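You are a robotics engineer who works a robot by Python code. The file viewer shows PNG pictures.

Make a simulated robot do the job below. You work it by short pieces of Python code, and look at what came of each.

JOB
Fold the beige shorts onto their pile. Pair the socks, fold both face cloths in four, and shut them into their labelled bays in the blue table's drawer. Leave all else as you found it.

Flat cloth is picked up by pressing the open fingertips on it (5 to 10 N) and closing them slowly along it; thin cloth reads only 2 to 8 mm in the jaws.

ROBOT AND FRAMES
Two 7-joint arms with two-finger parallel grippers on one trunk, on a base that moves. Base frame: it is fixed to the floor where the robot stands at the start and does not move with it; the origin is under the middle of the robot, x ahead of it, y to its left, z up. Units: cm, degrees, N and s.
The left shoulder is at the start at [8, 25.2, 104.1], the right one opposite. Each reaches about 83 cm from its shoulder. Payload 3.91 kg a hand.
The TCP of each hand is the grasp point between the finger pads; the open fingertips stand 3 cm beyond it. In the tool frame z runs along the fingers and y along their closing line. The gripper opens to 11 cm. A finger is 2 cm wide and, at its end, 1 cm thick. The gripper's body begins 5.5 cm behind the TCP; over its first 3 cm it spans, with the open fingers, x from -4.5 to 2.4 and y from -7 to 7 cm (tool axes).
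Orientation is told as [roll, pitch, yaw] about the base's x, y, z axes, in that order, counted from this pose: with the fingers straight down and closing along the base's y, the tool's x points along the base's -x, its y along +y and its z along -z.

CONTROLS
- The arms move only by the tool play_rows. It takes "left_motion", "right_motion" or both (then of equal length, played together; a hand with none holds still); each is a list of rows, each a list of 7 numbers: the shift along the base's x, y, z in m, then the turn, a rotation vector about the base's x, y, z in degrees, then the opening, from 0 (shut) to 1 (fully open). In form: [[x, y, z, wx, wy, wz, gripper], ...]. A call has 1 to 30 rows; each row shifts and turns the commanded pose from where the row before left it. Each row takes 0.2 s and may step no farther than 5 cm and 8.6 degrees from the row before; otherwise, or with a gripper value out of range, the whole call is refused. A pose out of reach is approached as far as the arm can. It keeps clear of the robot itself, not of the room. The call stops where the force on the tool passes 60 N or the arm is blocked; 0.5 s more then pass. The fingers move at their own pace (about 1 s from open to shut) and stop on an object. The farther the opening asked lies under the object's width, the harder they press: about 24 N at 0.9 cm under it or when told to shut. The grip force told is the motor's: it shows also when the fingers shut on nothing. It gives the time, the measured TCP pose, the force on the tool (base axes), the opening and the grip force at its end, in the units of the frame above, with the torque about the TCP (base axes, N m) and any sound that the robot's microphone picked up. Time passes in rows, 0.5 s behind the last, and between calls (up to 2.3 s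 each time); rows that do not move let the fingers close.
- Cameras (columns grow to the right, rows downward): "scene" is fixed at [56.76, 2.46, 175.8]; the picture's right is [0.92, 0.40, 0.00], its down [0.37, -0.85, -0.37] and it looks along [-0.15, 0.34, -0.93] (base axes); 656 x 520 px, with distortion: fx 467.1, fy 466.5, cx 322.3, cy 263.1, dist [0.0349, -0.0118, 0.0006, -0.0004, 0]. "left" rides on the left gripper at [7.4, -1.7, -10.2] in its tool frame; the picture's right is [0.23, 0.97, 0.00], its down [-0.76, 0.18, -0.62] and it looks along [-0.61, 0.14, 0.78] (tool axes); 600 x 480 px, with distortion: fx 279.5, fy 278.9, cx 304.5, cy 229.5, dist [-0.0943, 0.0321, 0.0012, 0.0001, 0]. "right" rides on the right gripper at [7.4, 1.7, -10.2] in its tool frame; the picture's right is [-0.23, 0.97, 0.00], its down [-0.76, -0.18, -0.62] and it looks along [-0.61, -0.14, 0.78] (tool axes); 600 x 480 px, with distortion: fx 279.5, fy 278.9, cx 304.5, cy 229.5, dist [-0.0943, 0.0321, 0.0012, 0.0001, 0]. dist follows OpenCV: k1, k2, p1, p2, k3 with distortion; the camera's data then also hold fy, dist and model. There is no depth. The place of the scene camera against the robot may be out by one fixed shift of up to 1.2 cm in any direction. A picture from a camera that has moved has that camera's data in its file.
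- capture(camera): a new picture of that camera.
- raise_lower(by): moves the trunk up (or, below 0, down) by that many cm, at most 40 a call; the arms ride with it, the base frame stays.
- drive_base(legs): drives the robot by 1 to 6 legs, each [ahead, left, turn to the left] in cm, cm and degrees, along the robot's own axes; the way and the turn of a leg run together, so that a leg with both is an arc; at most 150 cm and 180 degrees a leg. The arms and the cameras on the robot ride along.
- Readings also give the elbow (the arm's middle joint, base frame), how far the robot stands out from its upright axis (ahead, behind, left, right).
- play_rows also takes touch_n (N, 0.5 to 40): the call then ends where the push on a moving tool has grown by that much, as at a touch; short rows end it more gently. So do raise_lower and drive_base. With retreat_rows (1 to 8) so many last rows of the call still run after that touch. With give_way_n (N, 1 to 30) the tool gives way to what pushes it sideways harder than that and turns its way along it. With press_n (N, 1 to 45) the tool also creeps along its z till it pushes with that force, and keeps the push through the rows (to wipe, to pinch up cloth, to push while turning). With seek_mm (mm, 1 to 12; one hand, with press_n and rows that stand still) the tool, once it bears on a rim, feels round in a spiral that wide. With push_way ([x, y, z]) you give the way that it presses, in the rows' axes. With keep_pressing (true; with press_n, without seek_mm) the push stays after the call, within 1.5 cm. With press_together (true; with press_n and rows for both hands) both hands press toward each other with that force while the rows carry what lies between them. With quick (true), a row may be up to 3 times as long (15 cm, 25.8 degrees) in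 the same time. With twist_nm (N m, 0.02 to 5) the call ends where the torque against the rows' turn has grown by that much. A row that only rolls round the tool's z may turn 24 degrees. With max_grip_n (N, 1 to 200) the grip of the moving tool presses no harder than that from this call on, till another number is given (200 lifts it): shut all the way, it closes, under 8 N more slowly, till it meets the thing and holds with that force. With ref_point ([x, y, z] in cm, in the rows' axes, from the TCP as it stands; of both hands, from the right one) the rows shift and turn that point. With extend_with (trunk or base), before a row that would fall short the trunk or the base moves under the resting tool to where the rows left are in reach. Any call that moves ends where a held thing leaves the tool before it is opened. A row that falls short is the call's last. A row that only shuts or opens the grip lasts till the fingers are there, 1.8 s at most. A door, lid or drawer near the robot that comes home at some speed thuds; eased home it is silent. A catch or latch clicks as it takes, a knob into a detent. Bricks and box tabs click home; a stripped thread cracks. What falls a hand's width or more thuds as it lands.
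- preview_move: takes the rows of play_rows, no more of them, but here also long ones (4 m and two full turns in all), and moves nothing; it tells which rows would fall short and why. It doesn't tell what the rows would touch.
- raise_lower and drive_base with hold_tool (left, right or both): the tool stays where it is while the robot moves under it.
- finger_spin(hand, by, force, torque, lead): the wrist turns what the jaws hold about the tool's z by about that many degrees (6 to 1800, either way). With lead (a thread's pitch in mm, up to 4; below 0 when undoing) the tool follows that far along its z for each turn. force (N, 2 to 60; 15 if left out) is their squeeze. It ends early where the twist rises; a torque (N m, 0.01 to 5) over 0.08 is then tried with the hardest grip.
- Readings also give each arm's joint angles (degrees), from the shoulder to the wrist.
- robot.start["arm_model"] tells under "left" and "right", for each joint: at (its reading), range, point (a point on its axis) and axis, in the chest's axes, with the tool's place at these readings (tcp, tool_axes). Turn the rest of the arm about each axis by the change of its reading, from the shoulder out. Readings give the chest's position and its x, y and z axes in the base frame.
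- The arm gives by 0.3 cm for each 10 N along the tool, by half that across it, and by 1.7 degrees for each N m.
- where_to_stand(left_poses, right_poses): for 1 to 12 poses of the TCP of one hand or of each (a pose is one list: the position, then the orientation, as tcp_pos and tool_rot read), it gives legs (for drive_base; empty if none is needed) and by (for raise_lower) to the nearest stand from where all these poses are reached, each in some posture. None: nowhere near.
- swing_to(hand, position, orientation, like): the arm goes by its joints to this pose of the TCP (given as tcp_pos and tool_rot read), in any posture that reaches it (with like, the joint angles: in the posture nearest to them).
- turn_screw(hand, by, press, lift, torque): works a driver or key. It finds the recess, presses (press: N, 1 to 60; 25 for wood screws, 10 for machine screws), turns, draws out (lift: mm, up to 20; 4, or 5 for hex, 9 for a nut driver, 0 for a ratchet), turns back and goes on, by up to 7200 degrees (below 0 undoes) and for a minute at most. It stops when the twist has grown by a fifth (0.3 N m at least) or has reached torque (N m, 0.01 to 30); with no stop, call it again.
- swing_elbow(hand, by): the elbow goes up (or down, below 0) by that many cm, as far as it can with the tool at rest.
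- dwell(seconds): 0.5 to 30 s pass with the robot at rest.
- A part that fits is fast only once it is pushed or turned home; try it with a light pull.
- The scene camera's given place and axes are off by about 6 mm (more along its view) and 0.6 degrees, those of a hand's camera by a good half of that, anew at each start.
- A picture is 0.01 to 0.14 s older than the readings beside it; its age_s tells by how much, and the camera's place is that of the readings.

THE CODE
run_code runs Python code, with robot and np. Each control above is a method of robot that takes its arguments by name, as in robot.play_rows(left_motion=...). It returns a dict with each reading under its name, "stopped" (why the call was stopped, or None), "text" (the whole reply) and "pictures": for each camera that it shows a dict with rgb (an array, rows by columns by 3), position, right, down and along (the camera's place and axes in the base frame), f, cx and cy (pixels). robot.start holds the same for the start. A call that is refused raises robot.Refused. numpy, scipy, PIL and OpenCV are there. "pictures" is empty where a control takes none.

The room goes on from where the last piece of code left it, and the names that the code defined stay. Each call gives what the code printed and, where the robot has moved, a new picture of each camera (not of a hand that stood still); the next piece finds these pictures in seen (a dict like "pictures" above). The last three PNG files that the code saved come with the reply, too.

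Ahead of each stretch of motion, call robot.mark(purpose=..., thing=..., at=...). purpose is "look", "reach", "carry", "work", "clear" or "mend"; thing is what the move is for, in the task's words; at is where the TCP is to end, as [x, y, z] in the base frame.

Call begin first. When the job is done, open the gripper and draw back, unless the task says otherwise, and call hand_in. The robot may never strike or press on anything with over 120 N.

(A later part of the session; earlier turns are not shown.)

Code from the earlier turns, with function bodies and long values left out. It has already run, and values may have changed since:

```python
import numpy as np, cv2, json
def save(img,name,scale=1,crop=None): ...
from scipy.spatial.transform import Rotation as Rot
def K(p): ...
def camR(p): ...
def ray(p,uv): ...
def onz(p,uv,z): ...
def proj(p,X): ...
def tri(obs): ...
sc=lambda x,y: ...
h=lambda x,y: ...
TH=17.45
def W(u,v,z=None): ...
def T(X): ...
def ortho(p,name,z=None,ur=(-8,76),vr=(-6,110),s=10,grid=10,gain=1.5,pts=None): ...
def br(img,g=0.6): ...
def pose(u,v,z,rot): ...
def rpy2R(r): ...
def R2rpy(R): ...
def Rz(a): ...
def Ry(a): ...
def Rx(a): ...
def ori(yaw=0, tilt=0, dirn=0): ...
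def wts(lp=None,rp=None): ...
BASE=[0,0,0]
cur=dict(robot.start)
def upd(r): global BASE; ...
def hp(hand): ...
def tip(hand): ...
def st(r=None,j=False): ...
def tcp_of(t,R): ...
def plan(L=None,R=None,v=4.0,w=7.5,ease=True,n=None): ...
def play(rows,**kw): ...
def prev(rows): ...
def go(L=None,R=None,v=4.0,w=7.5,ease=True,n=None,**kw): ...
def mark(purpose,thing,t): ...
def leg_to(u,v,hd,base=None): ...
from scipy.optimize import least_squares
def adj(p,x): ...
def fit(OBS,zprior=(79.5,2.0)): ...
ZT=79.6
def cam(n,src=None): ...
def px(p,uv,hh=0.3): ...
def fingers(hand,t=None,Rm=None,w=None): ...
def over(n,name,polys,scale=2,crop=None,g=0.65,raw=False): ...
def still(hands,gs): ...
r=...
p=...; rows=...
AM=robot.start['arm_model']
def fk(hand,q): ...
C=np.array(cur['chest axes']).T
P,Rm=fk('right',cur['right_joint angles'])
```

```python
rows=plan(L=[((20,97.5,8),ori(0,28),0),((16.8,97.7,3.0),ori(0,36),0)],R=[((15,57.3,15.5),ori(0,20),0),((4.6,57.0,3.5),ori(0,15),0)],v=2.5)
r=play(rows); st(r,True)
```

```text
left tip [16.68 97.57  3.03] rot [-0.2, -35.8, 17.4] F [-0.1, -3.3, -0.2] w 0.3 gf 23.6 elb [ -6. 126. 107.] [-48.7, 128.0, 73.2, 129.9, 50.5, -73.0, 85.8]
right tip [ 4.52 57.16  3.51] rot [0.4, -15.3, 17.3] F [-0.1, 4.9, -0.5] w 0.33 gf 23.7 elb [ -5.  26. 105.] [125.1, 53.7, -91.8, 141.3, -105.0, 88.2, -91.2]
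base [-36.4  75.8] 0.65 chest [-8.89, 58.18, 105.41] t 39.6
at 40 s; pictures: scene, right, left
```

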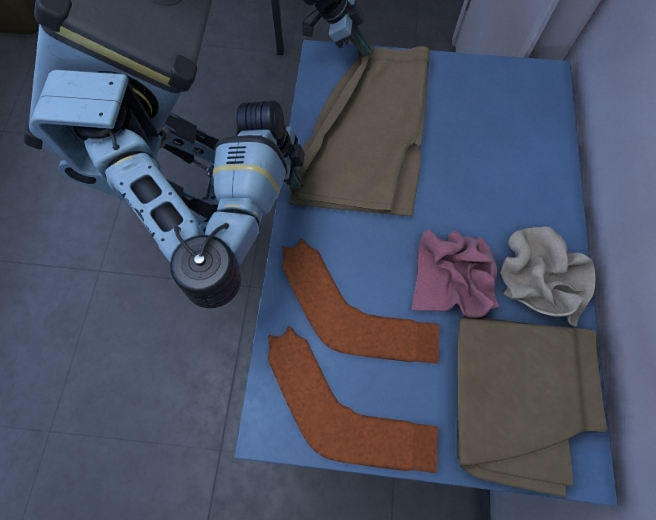

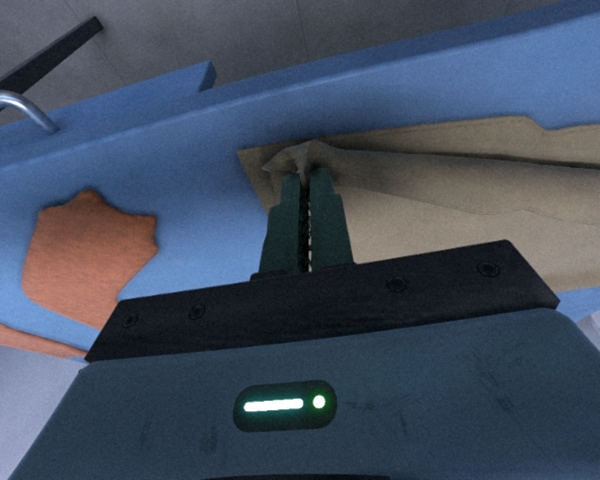

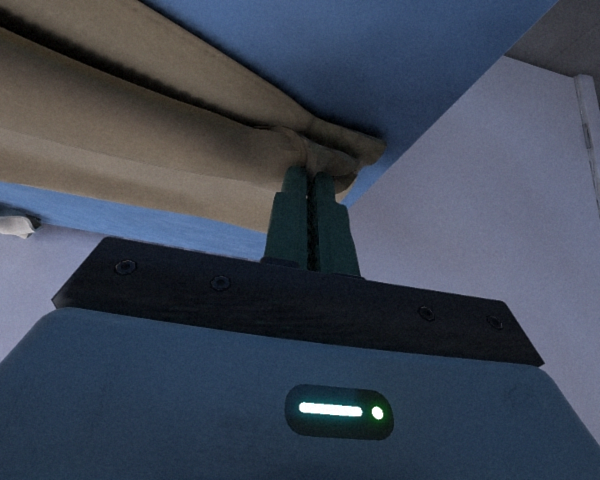

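```python
ortho(cam('scene'),'o0.png',ur=(-6,50),vr=(45,110),s=14,grid=5,gain=1.8);
save(br(seen['right']['rgb']),'r1.png',3,(200,80,600,300))
save(br(seen['left']['rgb']),'l1.png',3,(0,0,420,280))
```

```text
at 40 s; pictures: o0.png, r1.png, l1.png
```

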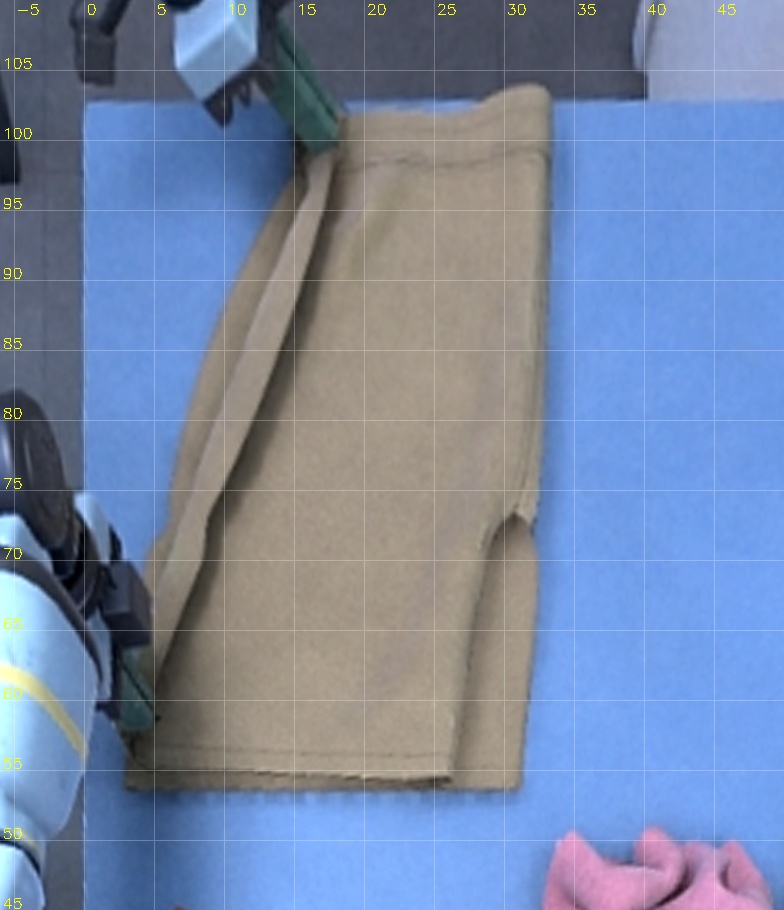

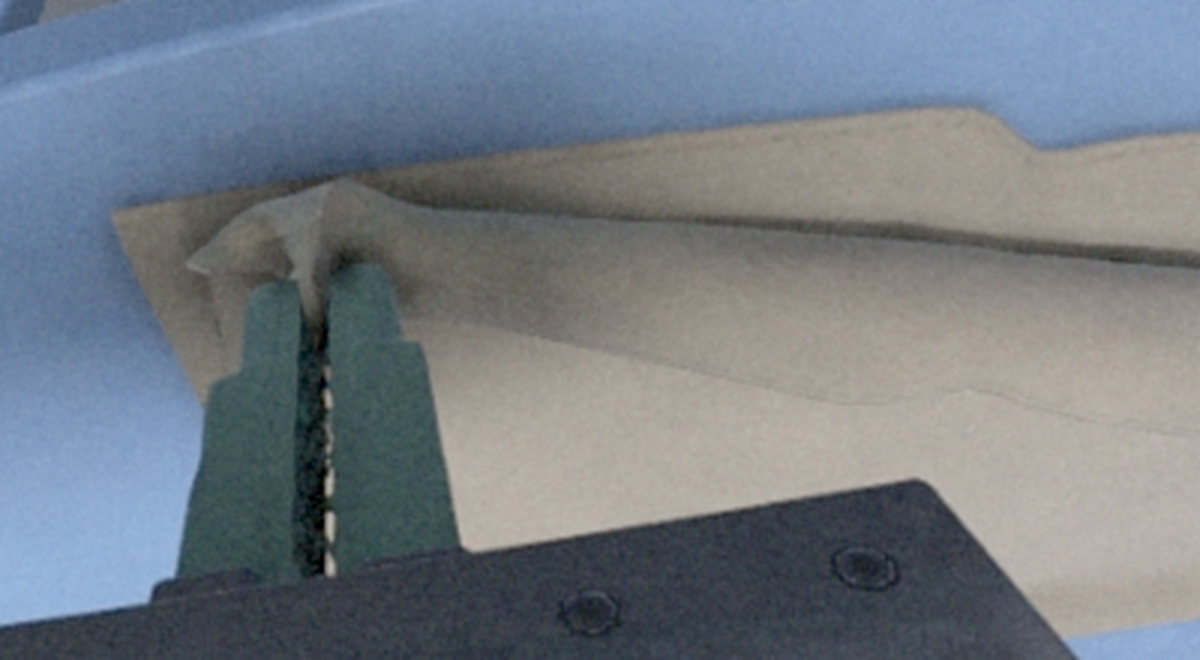

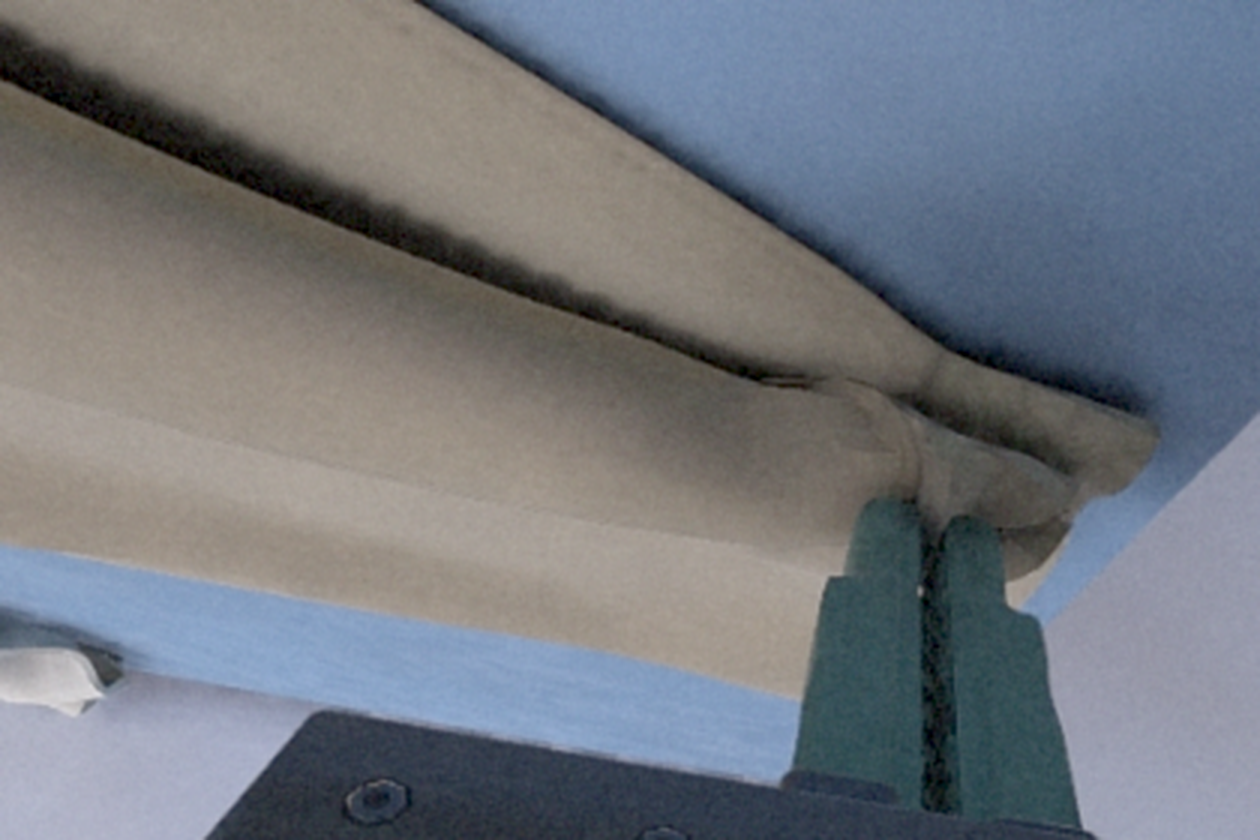

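```python
mark('mend','beige shorts',(9,57.4,3))
rows=plan(L=[((22.5,97.2,8),ori(0,32),0),((28,97.2,12),ori(0,28),0),((23,97.2,8),ori(0,36),0),((19.8,97.3,3.0),ori(0,42),0)],
          R=[((16,57.5,14.5),ori(0,22),0),((27,57.5,22.5),ori(0,28),0),((16.5,57.5,14.5),ori(0,30),0),((9.2,57.5,3.5),ori(0,28),0)],v=3.0)
p=prev(rows)
if 'every row' in p['text']:
    r=play(rows); st(r,True)
    ortho(robot.capture(camera='scene')['pictures']['scene'] if False else cam('scene'),None)
```

```text
preview 21 rows: every row is in reach
left tip [19.81 97.43  2.99] rot [0.2, -42.3, 17.3] F [-0.2, -0.4, 0.1] w 0.28 gf 23.5 elb [ -5. 126. 106.] [-49.5, 129.7, 71.6, 127.1, 42.1, -70.9, 88.3]
right tip [ 9.2  57.44  3.63] rot [-0.3, -27.9, 17.5] F [0.0, 2.8, 0.5] w 0.33 gf 24.0 elb [ -5.  27. 104.] [124.6, 52.3, -94.3, 140.6, -120.2, 87.4, -89.6]
base [-36.4  75.8] 0.65 chest [-8.85, 58.2, 105.18] t 44.4
at 44 s; pictures: scene, right, left
```

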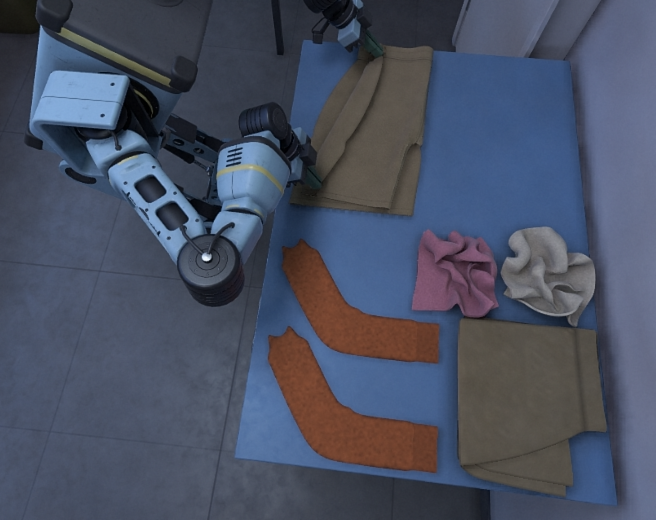

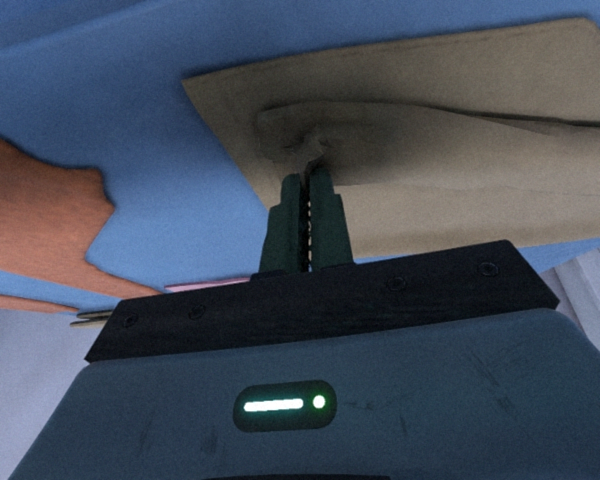

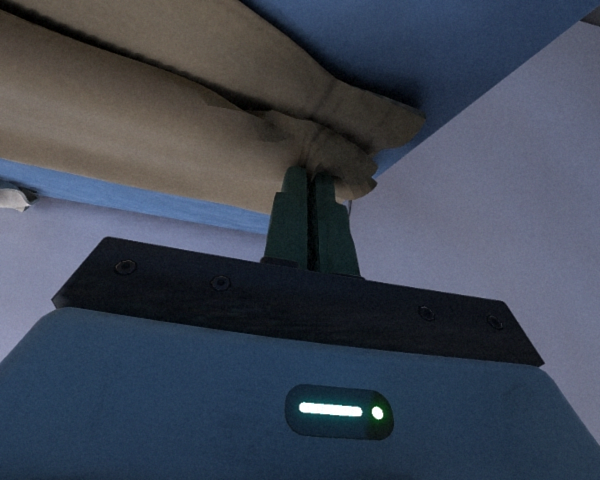

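```python
ortho(cam('scene'),'o0.png',ur=(-6,50),vr=(45,110),s=14,grid=5,gain=1.8);
save(br(seen['right']['rgb'],0.5),'r1.png',3,(160,0,600,280))
save(br(seen['left']['rgb'],0.5),'l1.png',3,(0,0,440,280))
```

```text
at 44 s; pictures: o0.png, r1.png, l1.png
```

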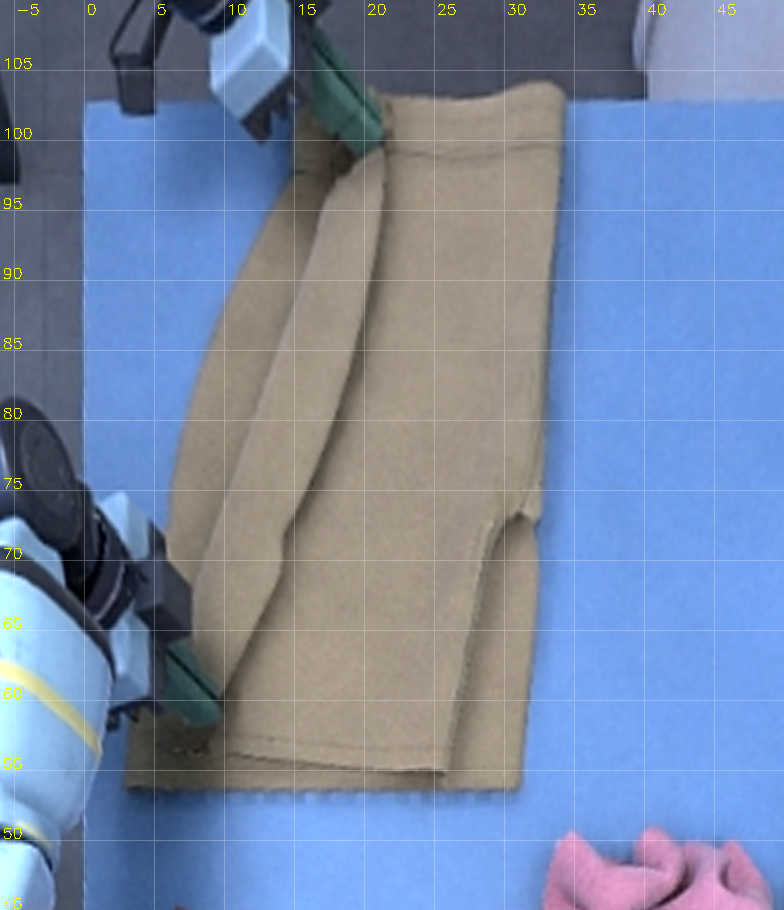

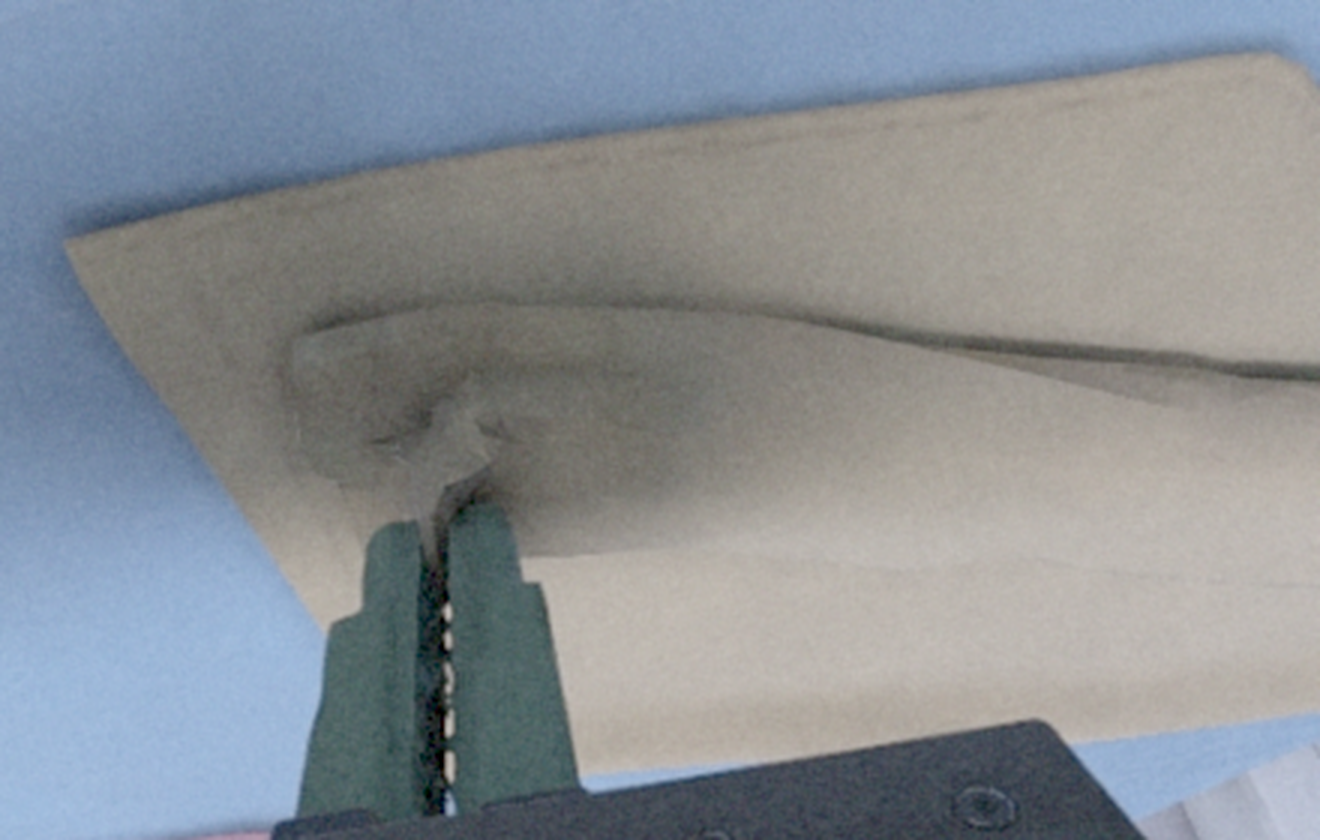

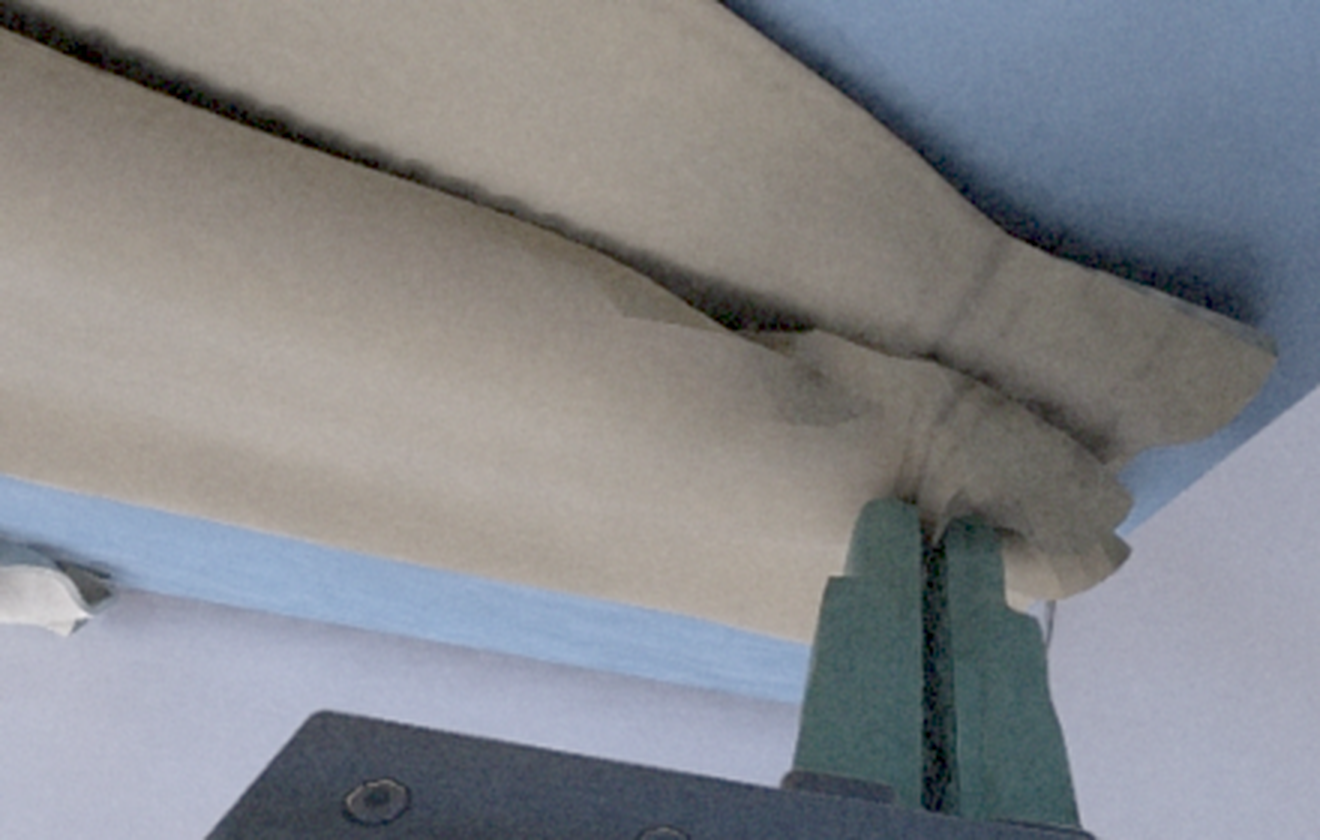

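```python
rows=plan(L=[((29,97.2,12),ori(0,36),0),((39.5,97.2,15.3),ori(0,35),0)],
          R=[((24,57.3,20),ori(0,32),0),((40.5,57.0,27.5),ori(0,35),0)],v=3.0)
p=prev(rows)
if 'every row' in p['text']:
    r=play(rows); st(r)
```

```text
preview 15 rows: left hand would fall short: row 13, 14, 15 (row 13: joint 2 at its end (1 is at the shoulder); short by 1.1 cm and 0.0 degrees; another posture of the arm reaches the last pose; with extend_with the robot looks for a place from which the rows are in reach)
at 44 s; pictures: scene
```

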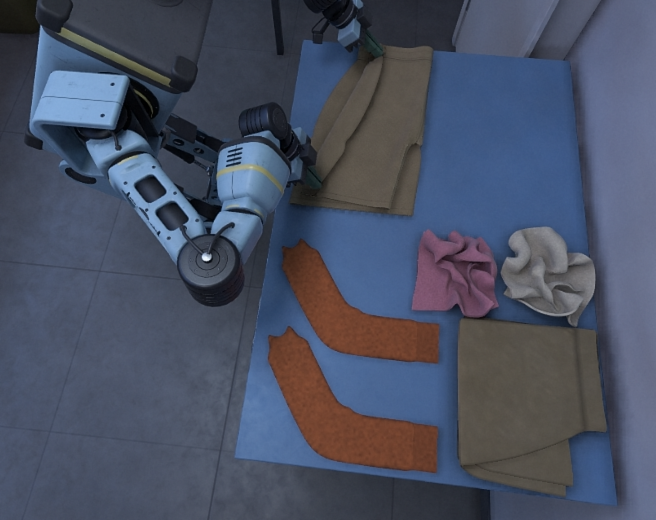

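```python
for t in (44,50,55):
    rows=plan(L=[((29,97.2,12),ori(0,44),0),((39,97.2,15.3),ori(0,t),0)],
          R=[((24,57.3,20),ori(0,32),0),((40.5,57.0,27.5),ori(0,35),0)],v=3.0)
    p=prev(rows)
    if 'every row' in p['text']:
        r=play(rows); st(r,True); break
```

```text
preview 15 rows: every row is in reach
left tip [39.04 97.34 15.33] rot [-0.1, -44.1, 17.9] F [0.2, -0.4, -0.3] w 0.28 gf 24.7 elb [  1. 118. 109.] [-47.1, 146.8, 86.4, 80.9, 63.0, -64.0, 54.7]
right tip [40.49 56.92 27.42] rot [0.2, -34.8, 17.4] F [-1.4, 2.1, -1.8] w 0.33 gf 23.7 elb [  3.  42. 114.] [141.3, 21.2, -83.9, 54.5, -103.1, 81.0, -145.8]
base [-36.4  75.8] 0.65 chest [-8.85, 58.18, 105.28] t 48.5
at 48 s; pictures: scene, right, left
```

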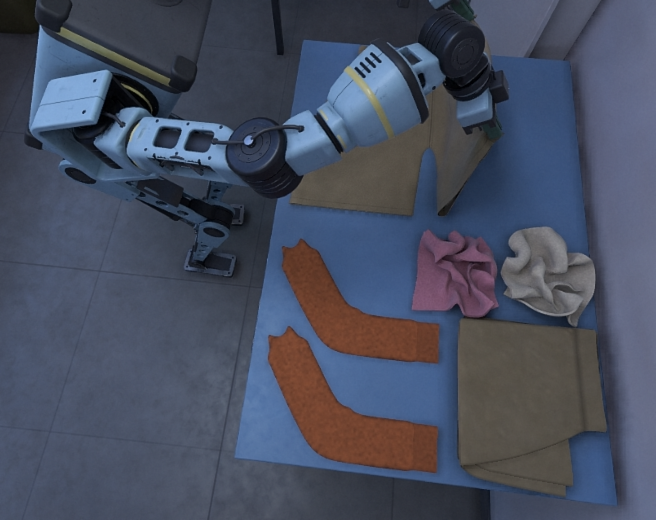

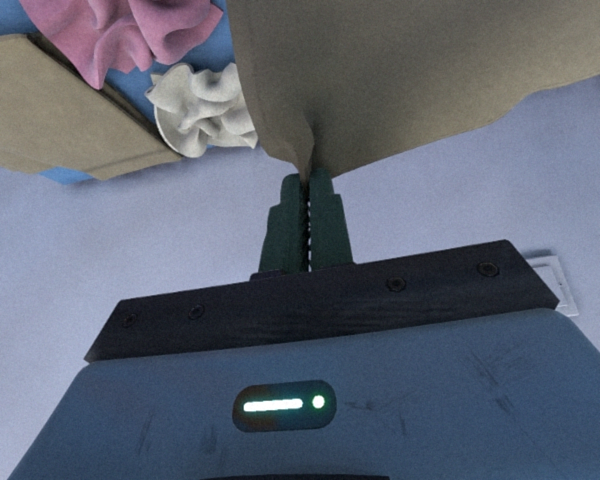

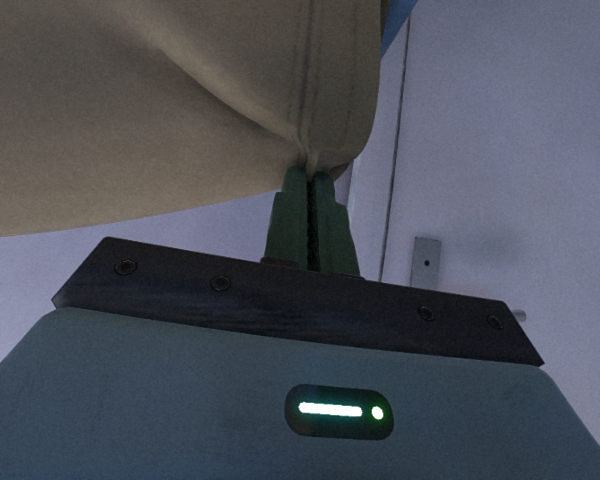

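```python
mark('work','beige shorts',(10,57.2,3))
rows=plan(L=[((35.5,97.2,12.8),ori(0,44),0),((28.5,97.2,7.5),ori(0,44),0),((21.5,97.2,3.0),ori(0,44),0)],
          R=[((35.5,56.9,24.5),ori(0,38),0),((23,56.9,13),ori(0,40),0),((11.5,56.9,3.6),ori(0,34),0)],v=2.8)
p=prev(rows)
if 'every row' in p['text']:
    r=play(rows); st(r,True)
def snap(*cams):
    for c in cams: seen[c]=robot.capture(camera=c)['pictures'][c]
snap('scene'); ortho(cam('scene'),'o0.png',ur=(-6,50),vr=(45,110),s=14,grid=5,gain=1.8);
```

```text
preview 15 rows: every row is in reach
left tip [21.55 97.08  3.05] rot [-0.3, -43.7, 17.4] F [0.2, -0.6, -0.1] w 0.28 gf 24.3 elb [ -5. 125. 106.] [-50.0, 131.1, 71.5, 124.1, 40.7, -68.9, 88.2]
right tip [11.49 56.96  3.64] rot [-0.5, -33.9, 17.6] F [-0.4, 2.1, -0.9] w 0.33 gf 23.8 elb [ -5.  27. 104.] [122.5, 53.1, -95.3, 139.9, -128.9, 86.3, -90.0]
base [-36.4  75.8] 0.65 chest [-8.88, 58.2, 105.33] t 52.1
at 52 s; pictures: scene, right, left, o0.png
```

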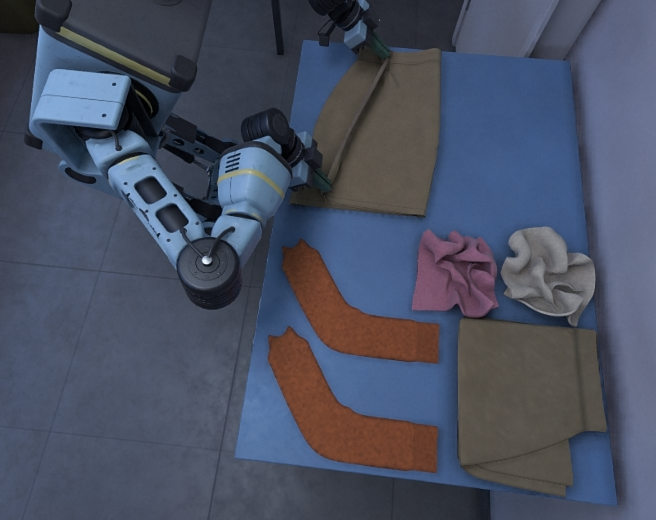

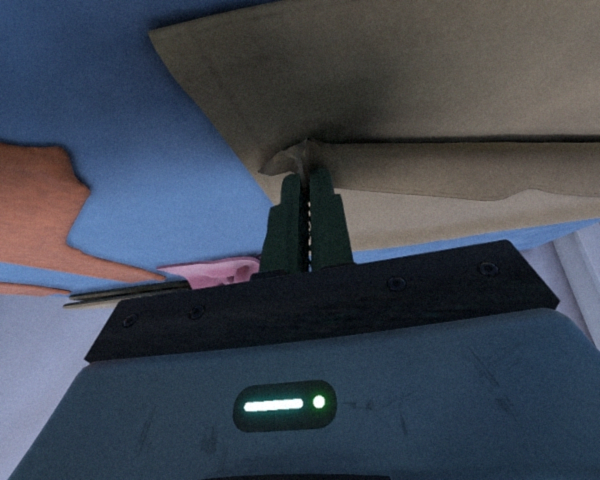

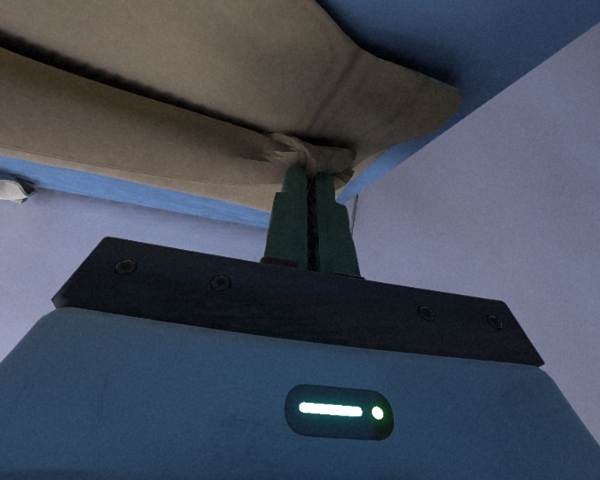

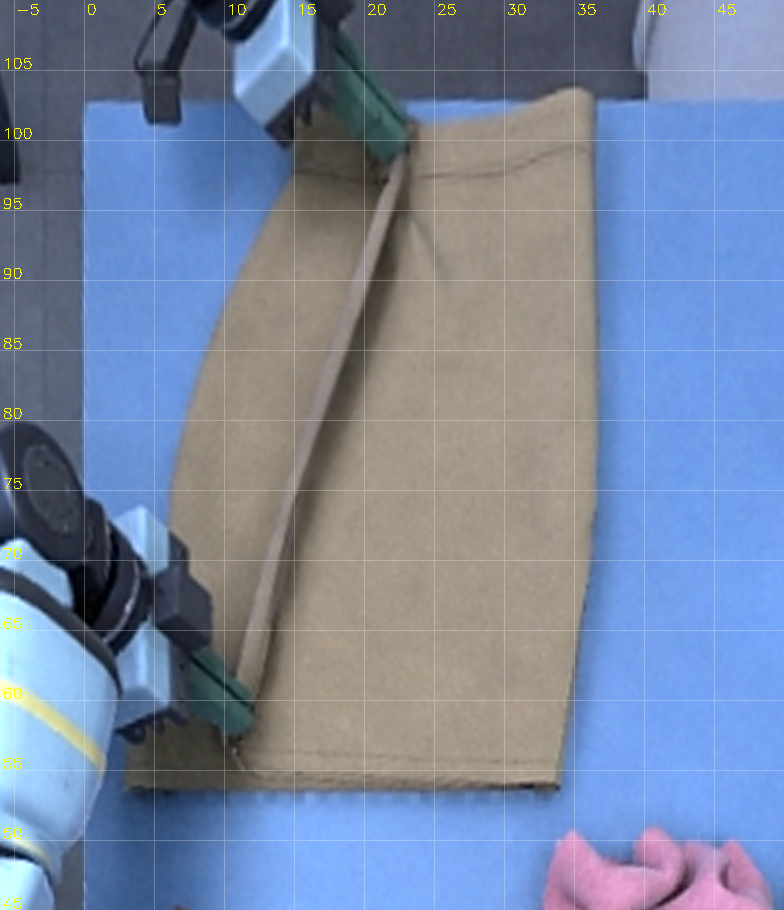

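```python
rows=plan(L=[((18.2,97.6,3.8),ori(0,52),0)],R=[((8.7,57.0,4.0),ori(0,29),0)],v=1.2)
p=prev(rows)
if 'every row' in p['text']:
    r=play(rows); st(r)
    mark('clear','beige shorts',(3,57,8))
    r=play(still(['left','right'],[3.0]))
    rows=plan(L=[((14,97.6,3.6),ori(0,44),3.5),((10,97.6,9),ori(0,30),4)],R=[((4.5,57,3.6),ori(0,16),3.5),((1,57,9),ori(0,4),4)],v=2.5)
    p=prev(rows)
    if 'every row' in p['text']: r=play(rows); st(r)
snap('scene'); ortho(cam('scene'),'o0.png',ur=(-6,50),vr=(45,110),s=14,grid=5,gain=1.8);
```

```text
preview 5 rows: every row is in reach
left tip [18.21 97.57  3.73] rot [0.6, -51.9, 16.9] F [0.4, -1.4, -0.3] w 0.28 gf 24.3 elb [ -6. 126. 106.] 
right tip [ 8.72 57.    3.95] rot [0.1, -29.2, 17.4] F [-0.4, 2.8, -1.1] w 0.33 gf 24.5 elb [ -5.  26. 104.] 
base [-36.4  75.8] 0.65 chest [-8.84, 58.23, 105.12] t 53.5
preview 6 rows: every row is in reach
left tip [ 9.96 97.62  9.06] rot [-0.1, -29.7, 17.5] F [0.0, 0.3, -0.1] w 3.9 gf 0.0 elb [ -8. 127. 112.] 
right tip [ 1.   56.98  9.02] rot [0.0, -3.9, 17.6] F [-0.2, 0.4, -0.1] w 3.9 gf 0.0 elb [ -5.  27. 108.] 
base [-36.4  75.8] 0.65 chest [-8.87, 58.18, 105.44] t 55.9
at 56 s; pictures: scene, right, left, o0.png
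```

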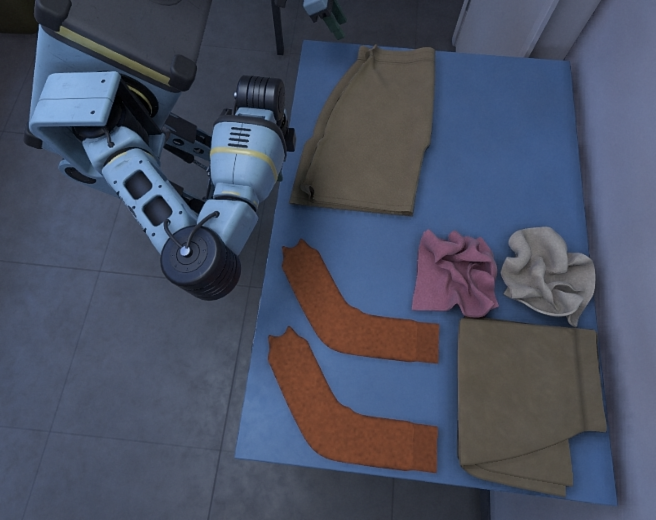

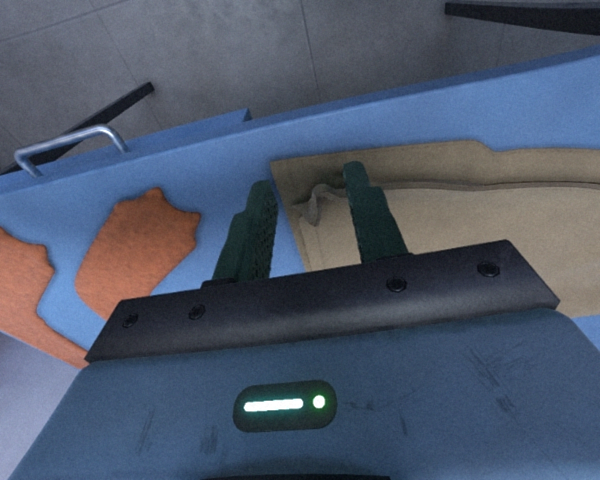

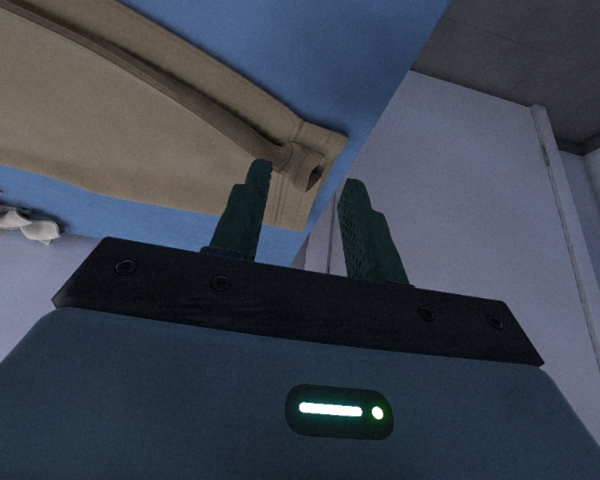

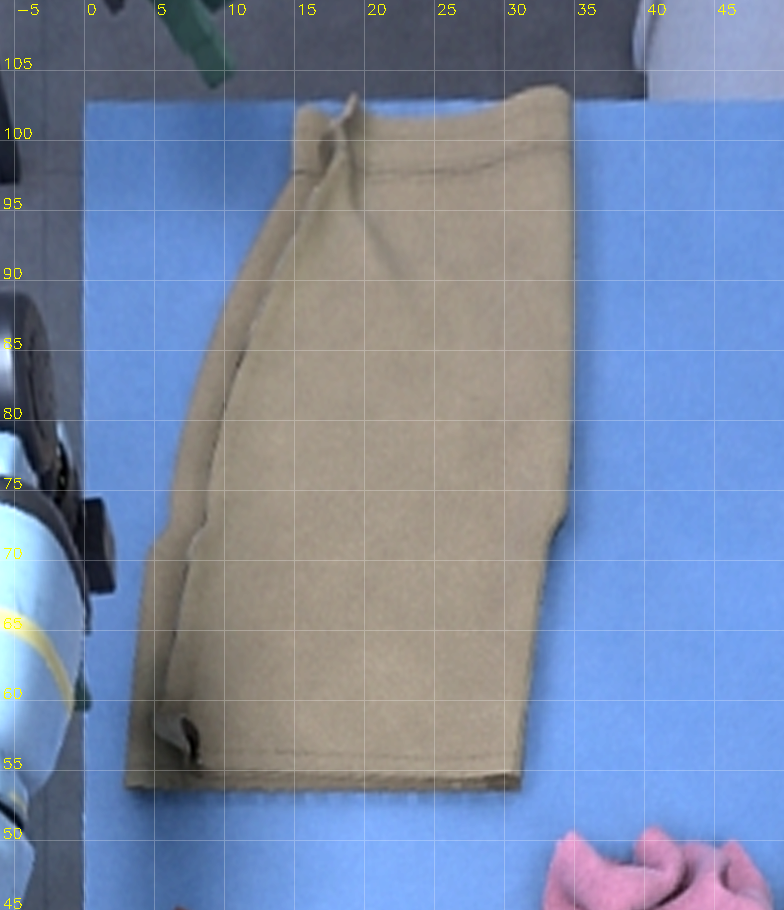

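```python
snap('left','right')
save(br(seen['right']['rgb'],0.6),'r1.png',4,(260,110,600,300))
save(br(seen['left']['rgb'],0.5),'l1.png',3.4,(0,0,400,260))
save(br(seen['scene']['rgb'],0.6),'s1.png',6,(280,35,450,225))
```

```text
at 56 s; pictures: r1.png, l1.png, s1.png
```

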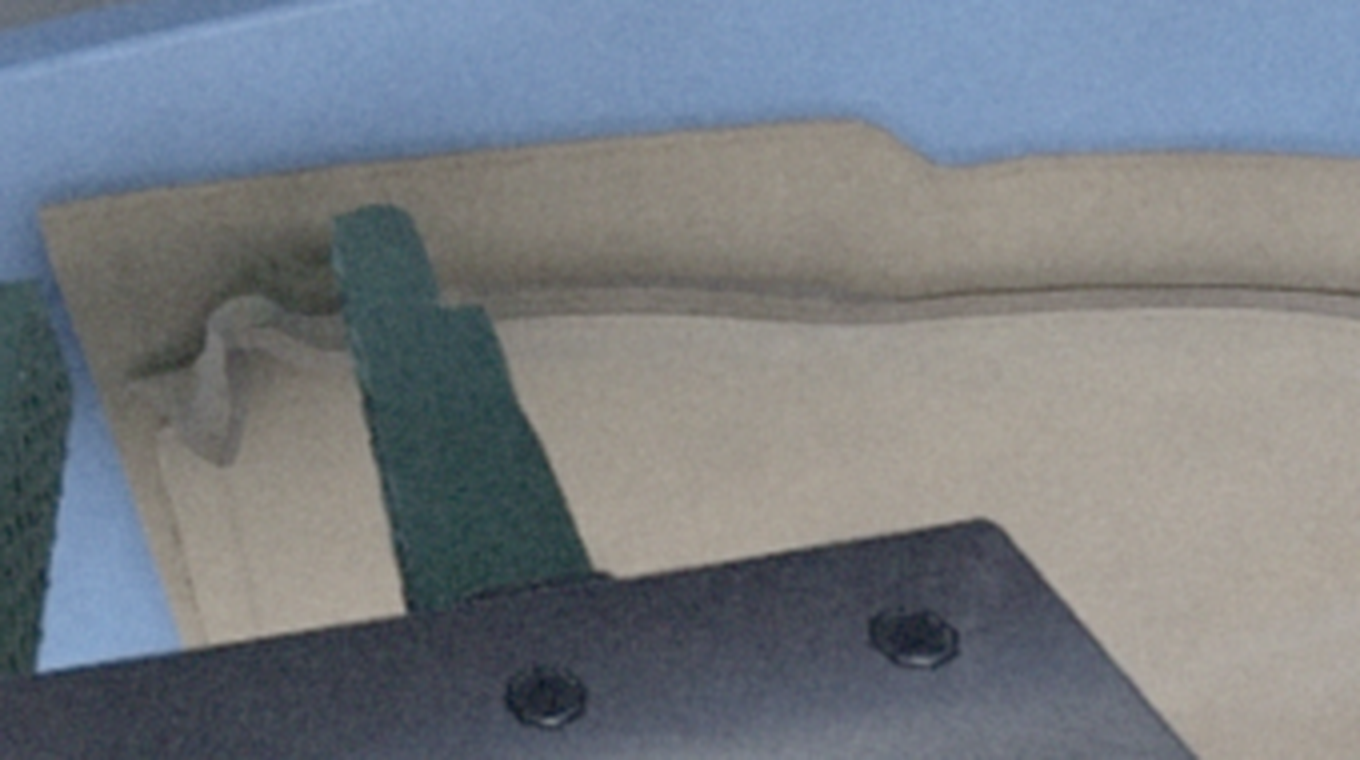

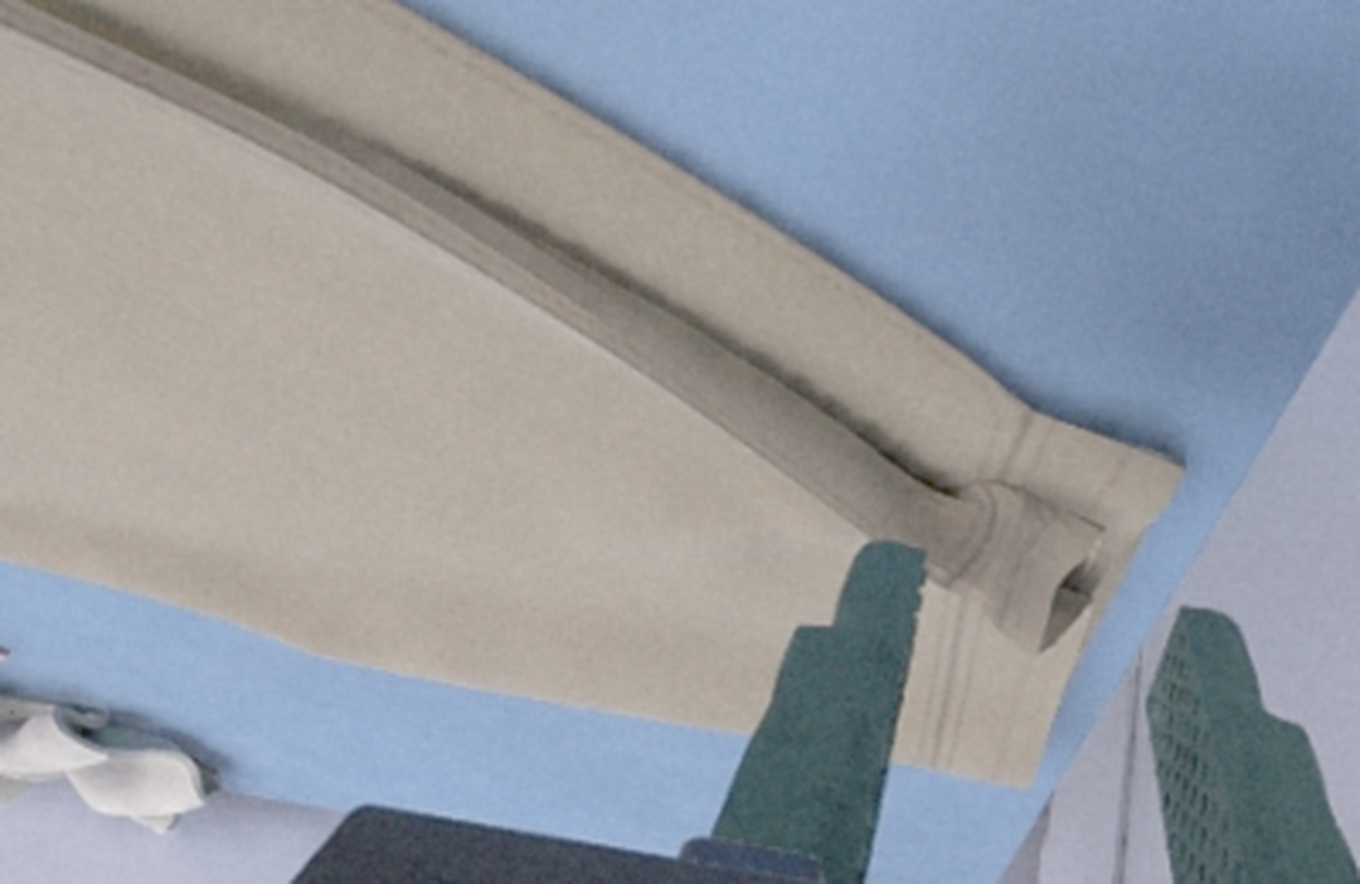

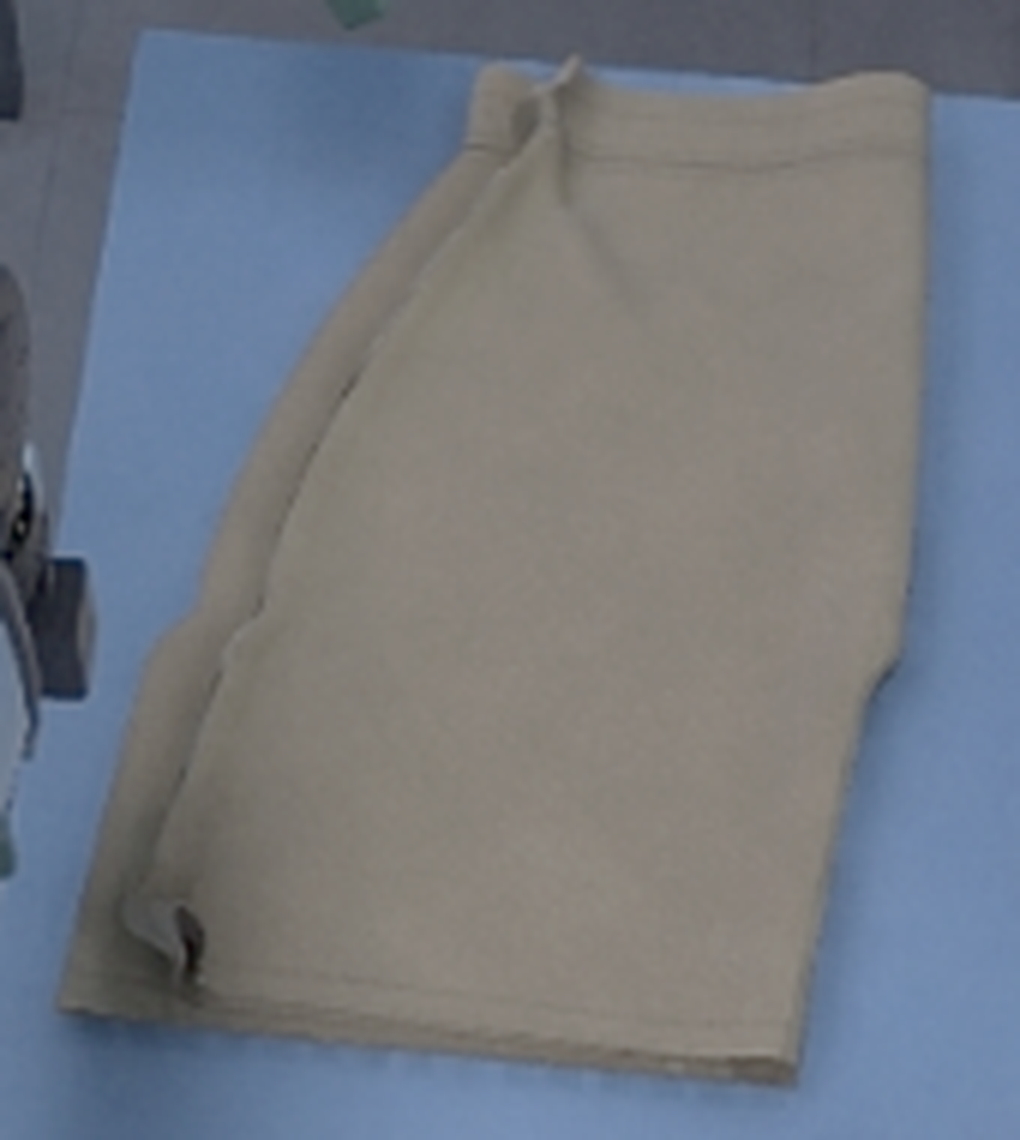

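```python
LIM=np.array(AM['left']['range'])
def chest_at(u=None,v=None,hd=None,dz=0):
    C=np.array(cur['chest axes']).T; c=np.array(cur['chest position'],float)
    if u is None: return c+[0,0,dz],C
    Q=Rz(hd+TH-BASE[2]); return Q@(c-[BASE[0],BASE[1],0])+[*W(u,v)[:2],dz],Q@C
def ik(hand,t,Rm,q0,ch=None,wq=0.02):
    c,C=ch or chest_at(); p=C.T@(tcp_of(t,Rm)-c); Rt=C.T@Rm; q0=np.clip(np.array(q0,float),LIM[:,0]+1,LIM[:,1]-1)
    def res(q):
        P,Rq=fk(hand,q); edge=np.maximum(0,12-(q-LIM[:,0]))+np.maximum(0,12-(LIM[:,1]-q))
        return np.r_[(P[-1]-p)*3,Rot.from_matrix(Rq@Rt.T).as_rotvec(degrees=True),wq*(q-q0),0.08*edge]
    s=least_squares(res,q0,bounds=(LIM[:,0],LIM[:,1]),max_nfev=60); P,_=fk(hand,s.x); P=P@C.T+c
    return s.x.round(0),round(float(np.linalg.norm(s.fun[:3])/3),1),round(float(np.linalg.norm(s.fun[3:6])),1),T(P[3]).round(0),T(P[5]).round(0)
print(cur['left_joint angles'],cur['right_joint angles'])
for q0 in ([125,45,-92,120,-100,88,-100],[125,45,-92,120,80,-88,80]):
    for hand,t in (('left',(16,83,9)),('right',(12,66,9))):
        print(hand,ik(hand,t,ori(0,5),q0))
```

```text
[-34.8, 125.2, 73.9, 139.5, 69.6, -78.7, 86.6] [132.4, 53.1, -85.9, 138.3, -81.7, 93.2, -93.9]
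left (array([ 129.,   22.,  -87.,   98.,  -89.,   93., -105.]), 0.0, 0.0, array([  3., 112., 108.]), array([ 14.,  83., 111.]))
right (array([ 130.,   32.,  -87.,  112.,  -87.,   93., -100.]), 0.0, 0.0, array([  2.,  36., 108.]), array([ 10.,  66., 111.]))
left (array([129.,  22., -87.,  98.,  91., -93.,  75.]), 0.0, 0.0, array([  3., 112., 108.]), array([ 14.,  83., 111.]))
right (array([130.,  32., -87., 111.,  93., -93.,  80.]), 0.0, 0.0, array([  2.,  36., 108.]), array([ 10.,  66., 111.]))
at 56 s; pictures: none, as the robot has not moved
```

```python
def swing(hand,t,Rm,like=None):
    kw={} if like is None else {'like':[float(x) for x in like]}
    r=upd(robot.swing_to(hand=hand,position=[float(x) for x in tcp_of(t,Rm)],orientation=[float(x) for x in R2rpy(Rm)],**kw)); st(r,True); return r
c,C=chest_at(); qa=np.array(cur['left_joint angles']); qb=np.array([129,22,-87,98,91,-93,75.])
for s_ in np.linspace(0,1,9):
    P,Rm=fk('left',qa+(qb-qa)*s_); print((T(C@(P[-1]+3*Rm[:,2])+c)-[0,0,ZT]).round(0),T(C@P[3]+c).round(0))
mark('reach','beige shorts',(16,84,9))
try: swing('left',(16,84,10),ori(0,5),qb)
except robot.Refused as e: print('refused',e)
```

```text
[10. 98.  9.] [ -8. 127. 112.]
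[ 12. 111.  11.] [-17. 132. 113.]
[ 10. 120.  10.] [-23. 134. 109.]
[  8. 122.   6.] [-26. 135. 103.]
[ 10. 117.   2.] [-24. 133.  96.]
[ 13. 108.   1.] [-17. 130.  91.]
[15. 96.  3.] [ -8. 125.  92.]
[15. 87.  6.] [ -0. 119.  98.]
[16. 83.  9.] [  3. 112. 108.]
left tip [16.   84.03  9.99] rot [-0.2, -5.0, 17.6] F [-0.2, 0.2, -0.1] w 3.9 gf 0.0 elb [  3. 113. 108.] [130.2, 23.9, -86.1, 98.3, 92.4, -94.1, 74.0]
right tip [ 1.01 56.99  9.  ] rot [0.0, -3.9, 17.6] F [0.2, 0.6, -0.2] w 3.9 gf 0.2 elb [ -5.  27. 108.] [132.9, 53.1, -85.9, 138.3, -81.4, 93.3, -93.8]
base [-36.4  75.8] 0.65 chest [-8.86, 58.19, 105.29] t 62.5
at 63 s; pictures: scene, left
```

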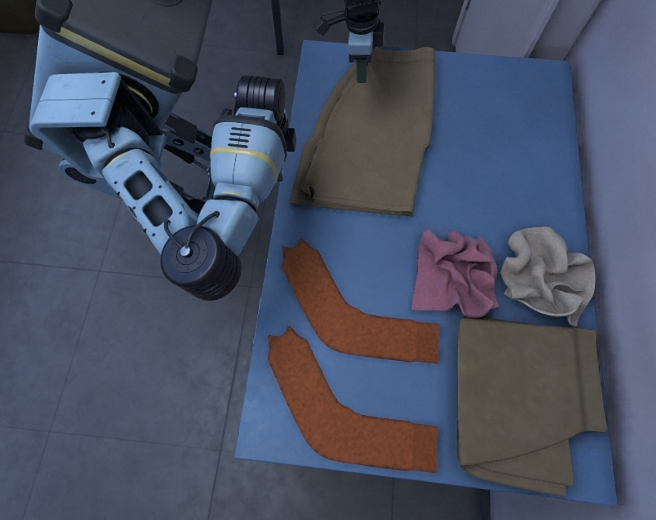

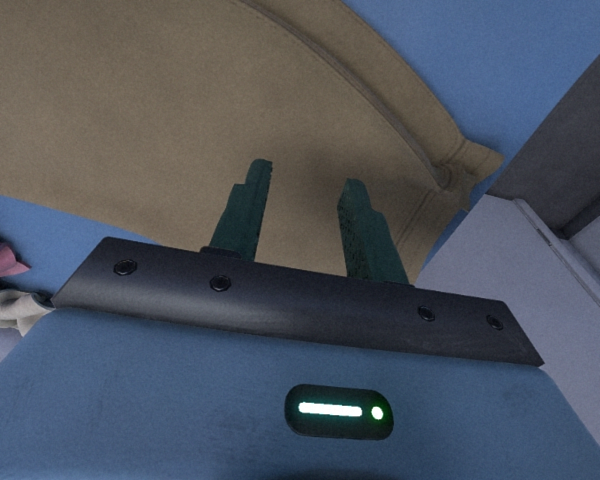

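```python
mark('work','beige shorts',(4.3,54,1))
go(L=[((15.5,83.5,6),ori(0,3),1.5),((15,83,1.6),ori(0,0),1.5)],R=[((9,63,7.5),ori(0,0),1.5),((11.5,65,1.9),ori(0,0),1.5)],v=3)
r=play(still(['left','right'],[1.5]*7),press_n=2.5,push_way=[0,0,-1]); st(r)
```

```text
left tip [14.96 82.92  1.62] rot [0.4, -0.2, 17.2] F [-0.1, 0.1, 0.0] w 1.48 gf 0.1 elb [  4. 111. 104.] 
right tip [11.48 64.96  1.91] rot [0.0, -0.2, 17.6] F [0.0, 0.3, 0.4] w 1.5 gf 0.1 elb [  2.  36. 104.] 
base [-36.4  75.8] 0.65 chest [-8.86, 58.19, 105.28] t 64.6
left tip [14.96 82.96  0.91] rot [0.4, -0.2, 17.2] F [0.1, 0.1, 0.1] w 1.48 gf 0.0 elb [  4. 111. 103.] 
right tip [11.5  65.02  1.29] rot [0.0, -0.2, 17.6] F [0.4, -0.3, 1.8] w 1.5 gf 0.1 elb [  2.  36. 104.] 
base [-36.4  75.8] 0.65 chest [-8.86, 58.19, 105.28] t 66.3
at 66 s; pictures: scene, right, left
```

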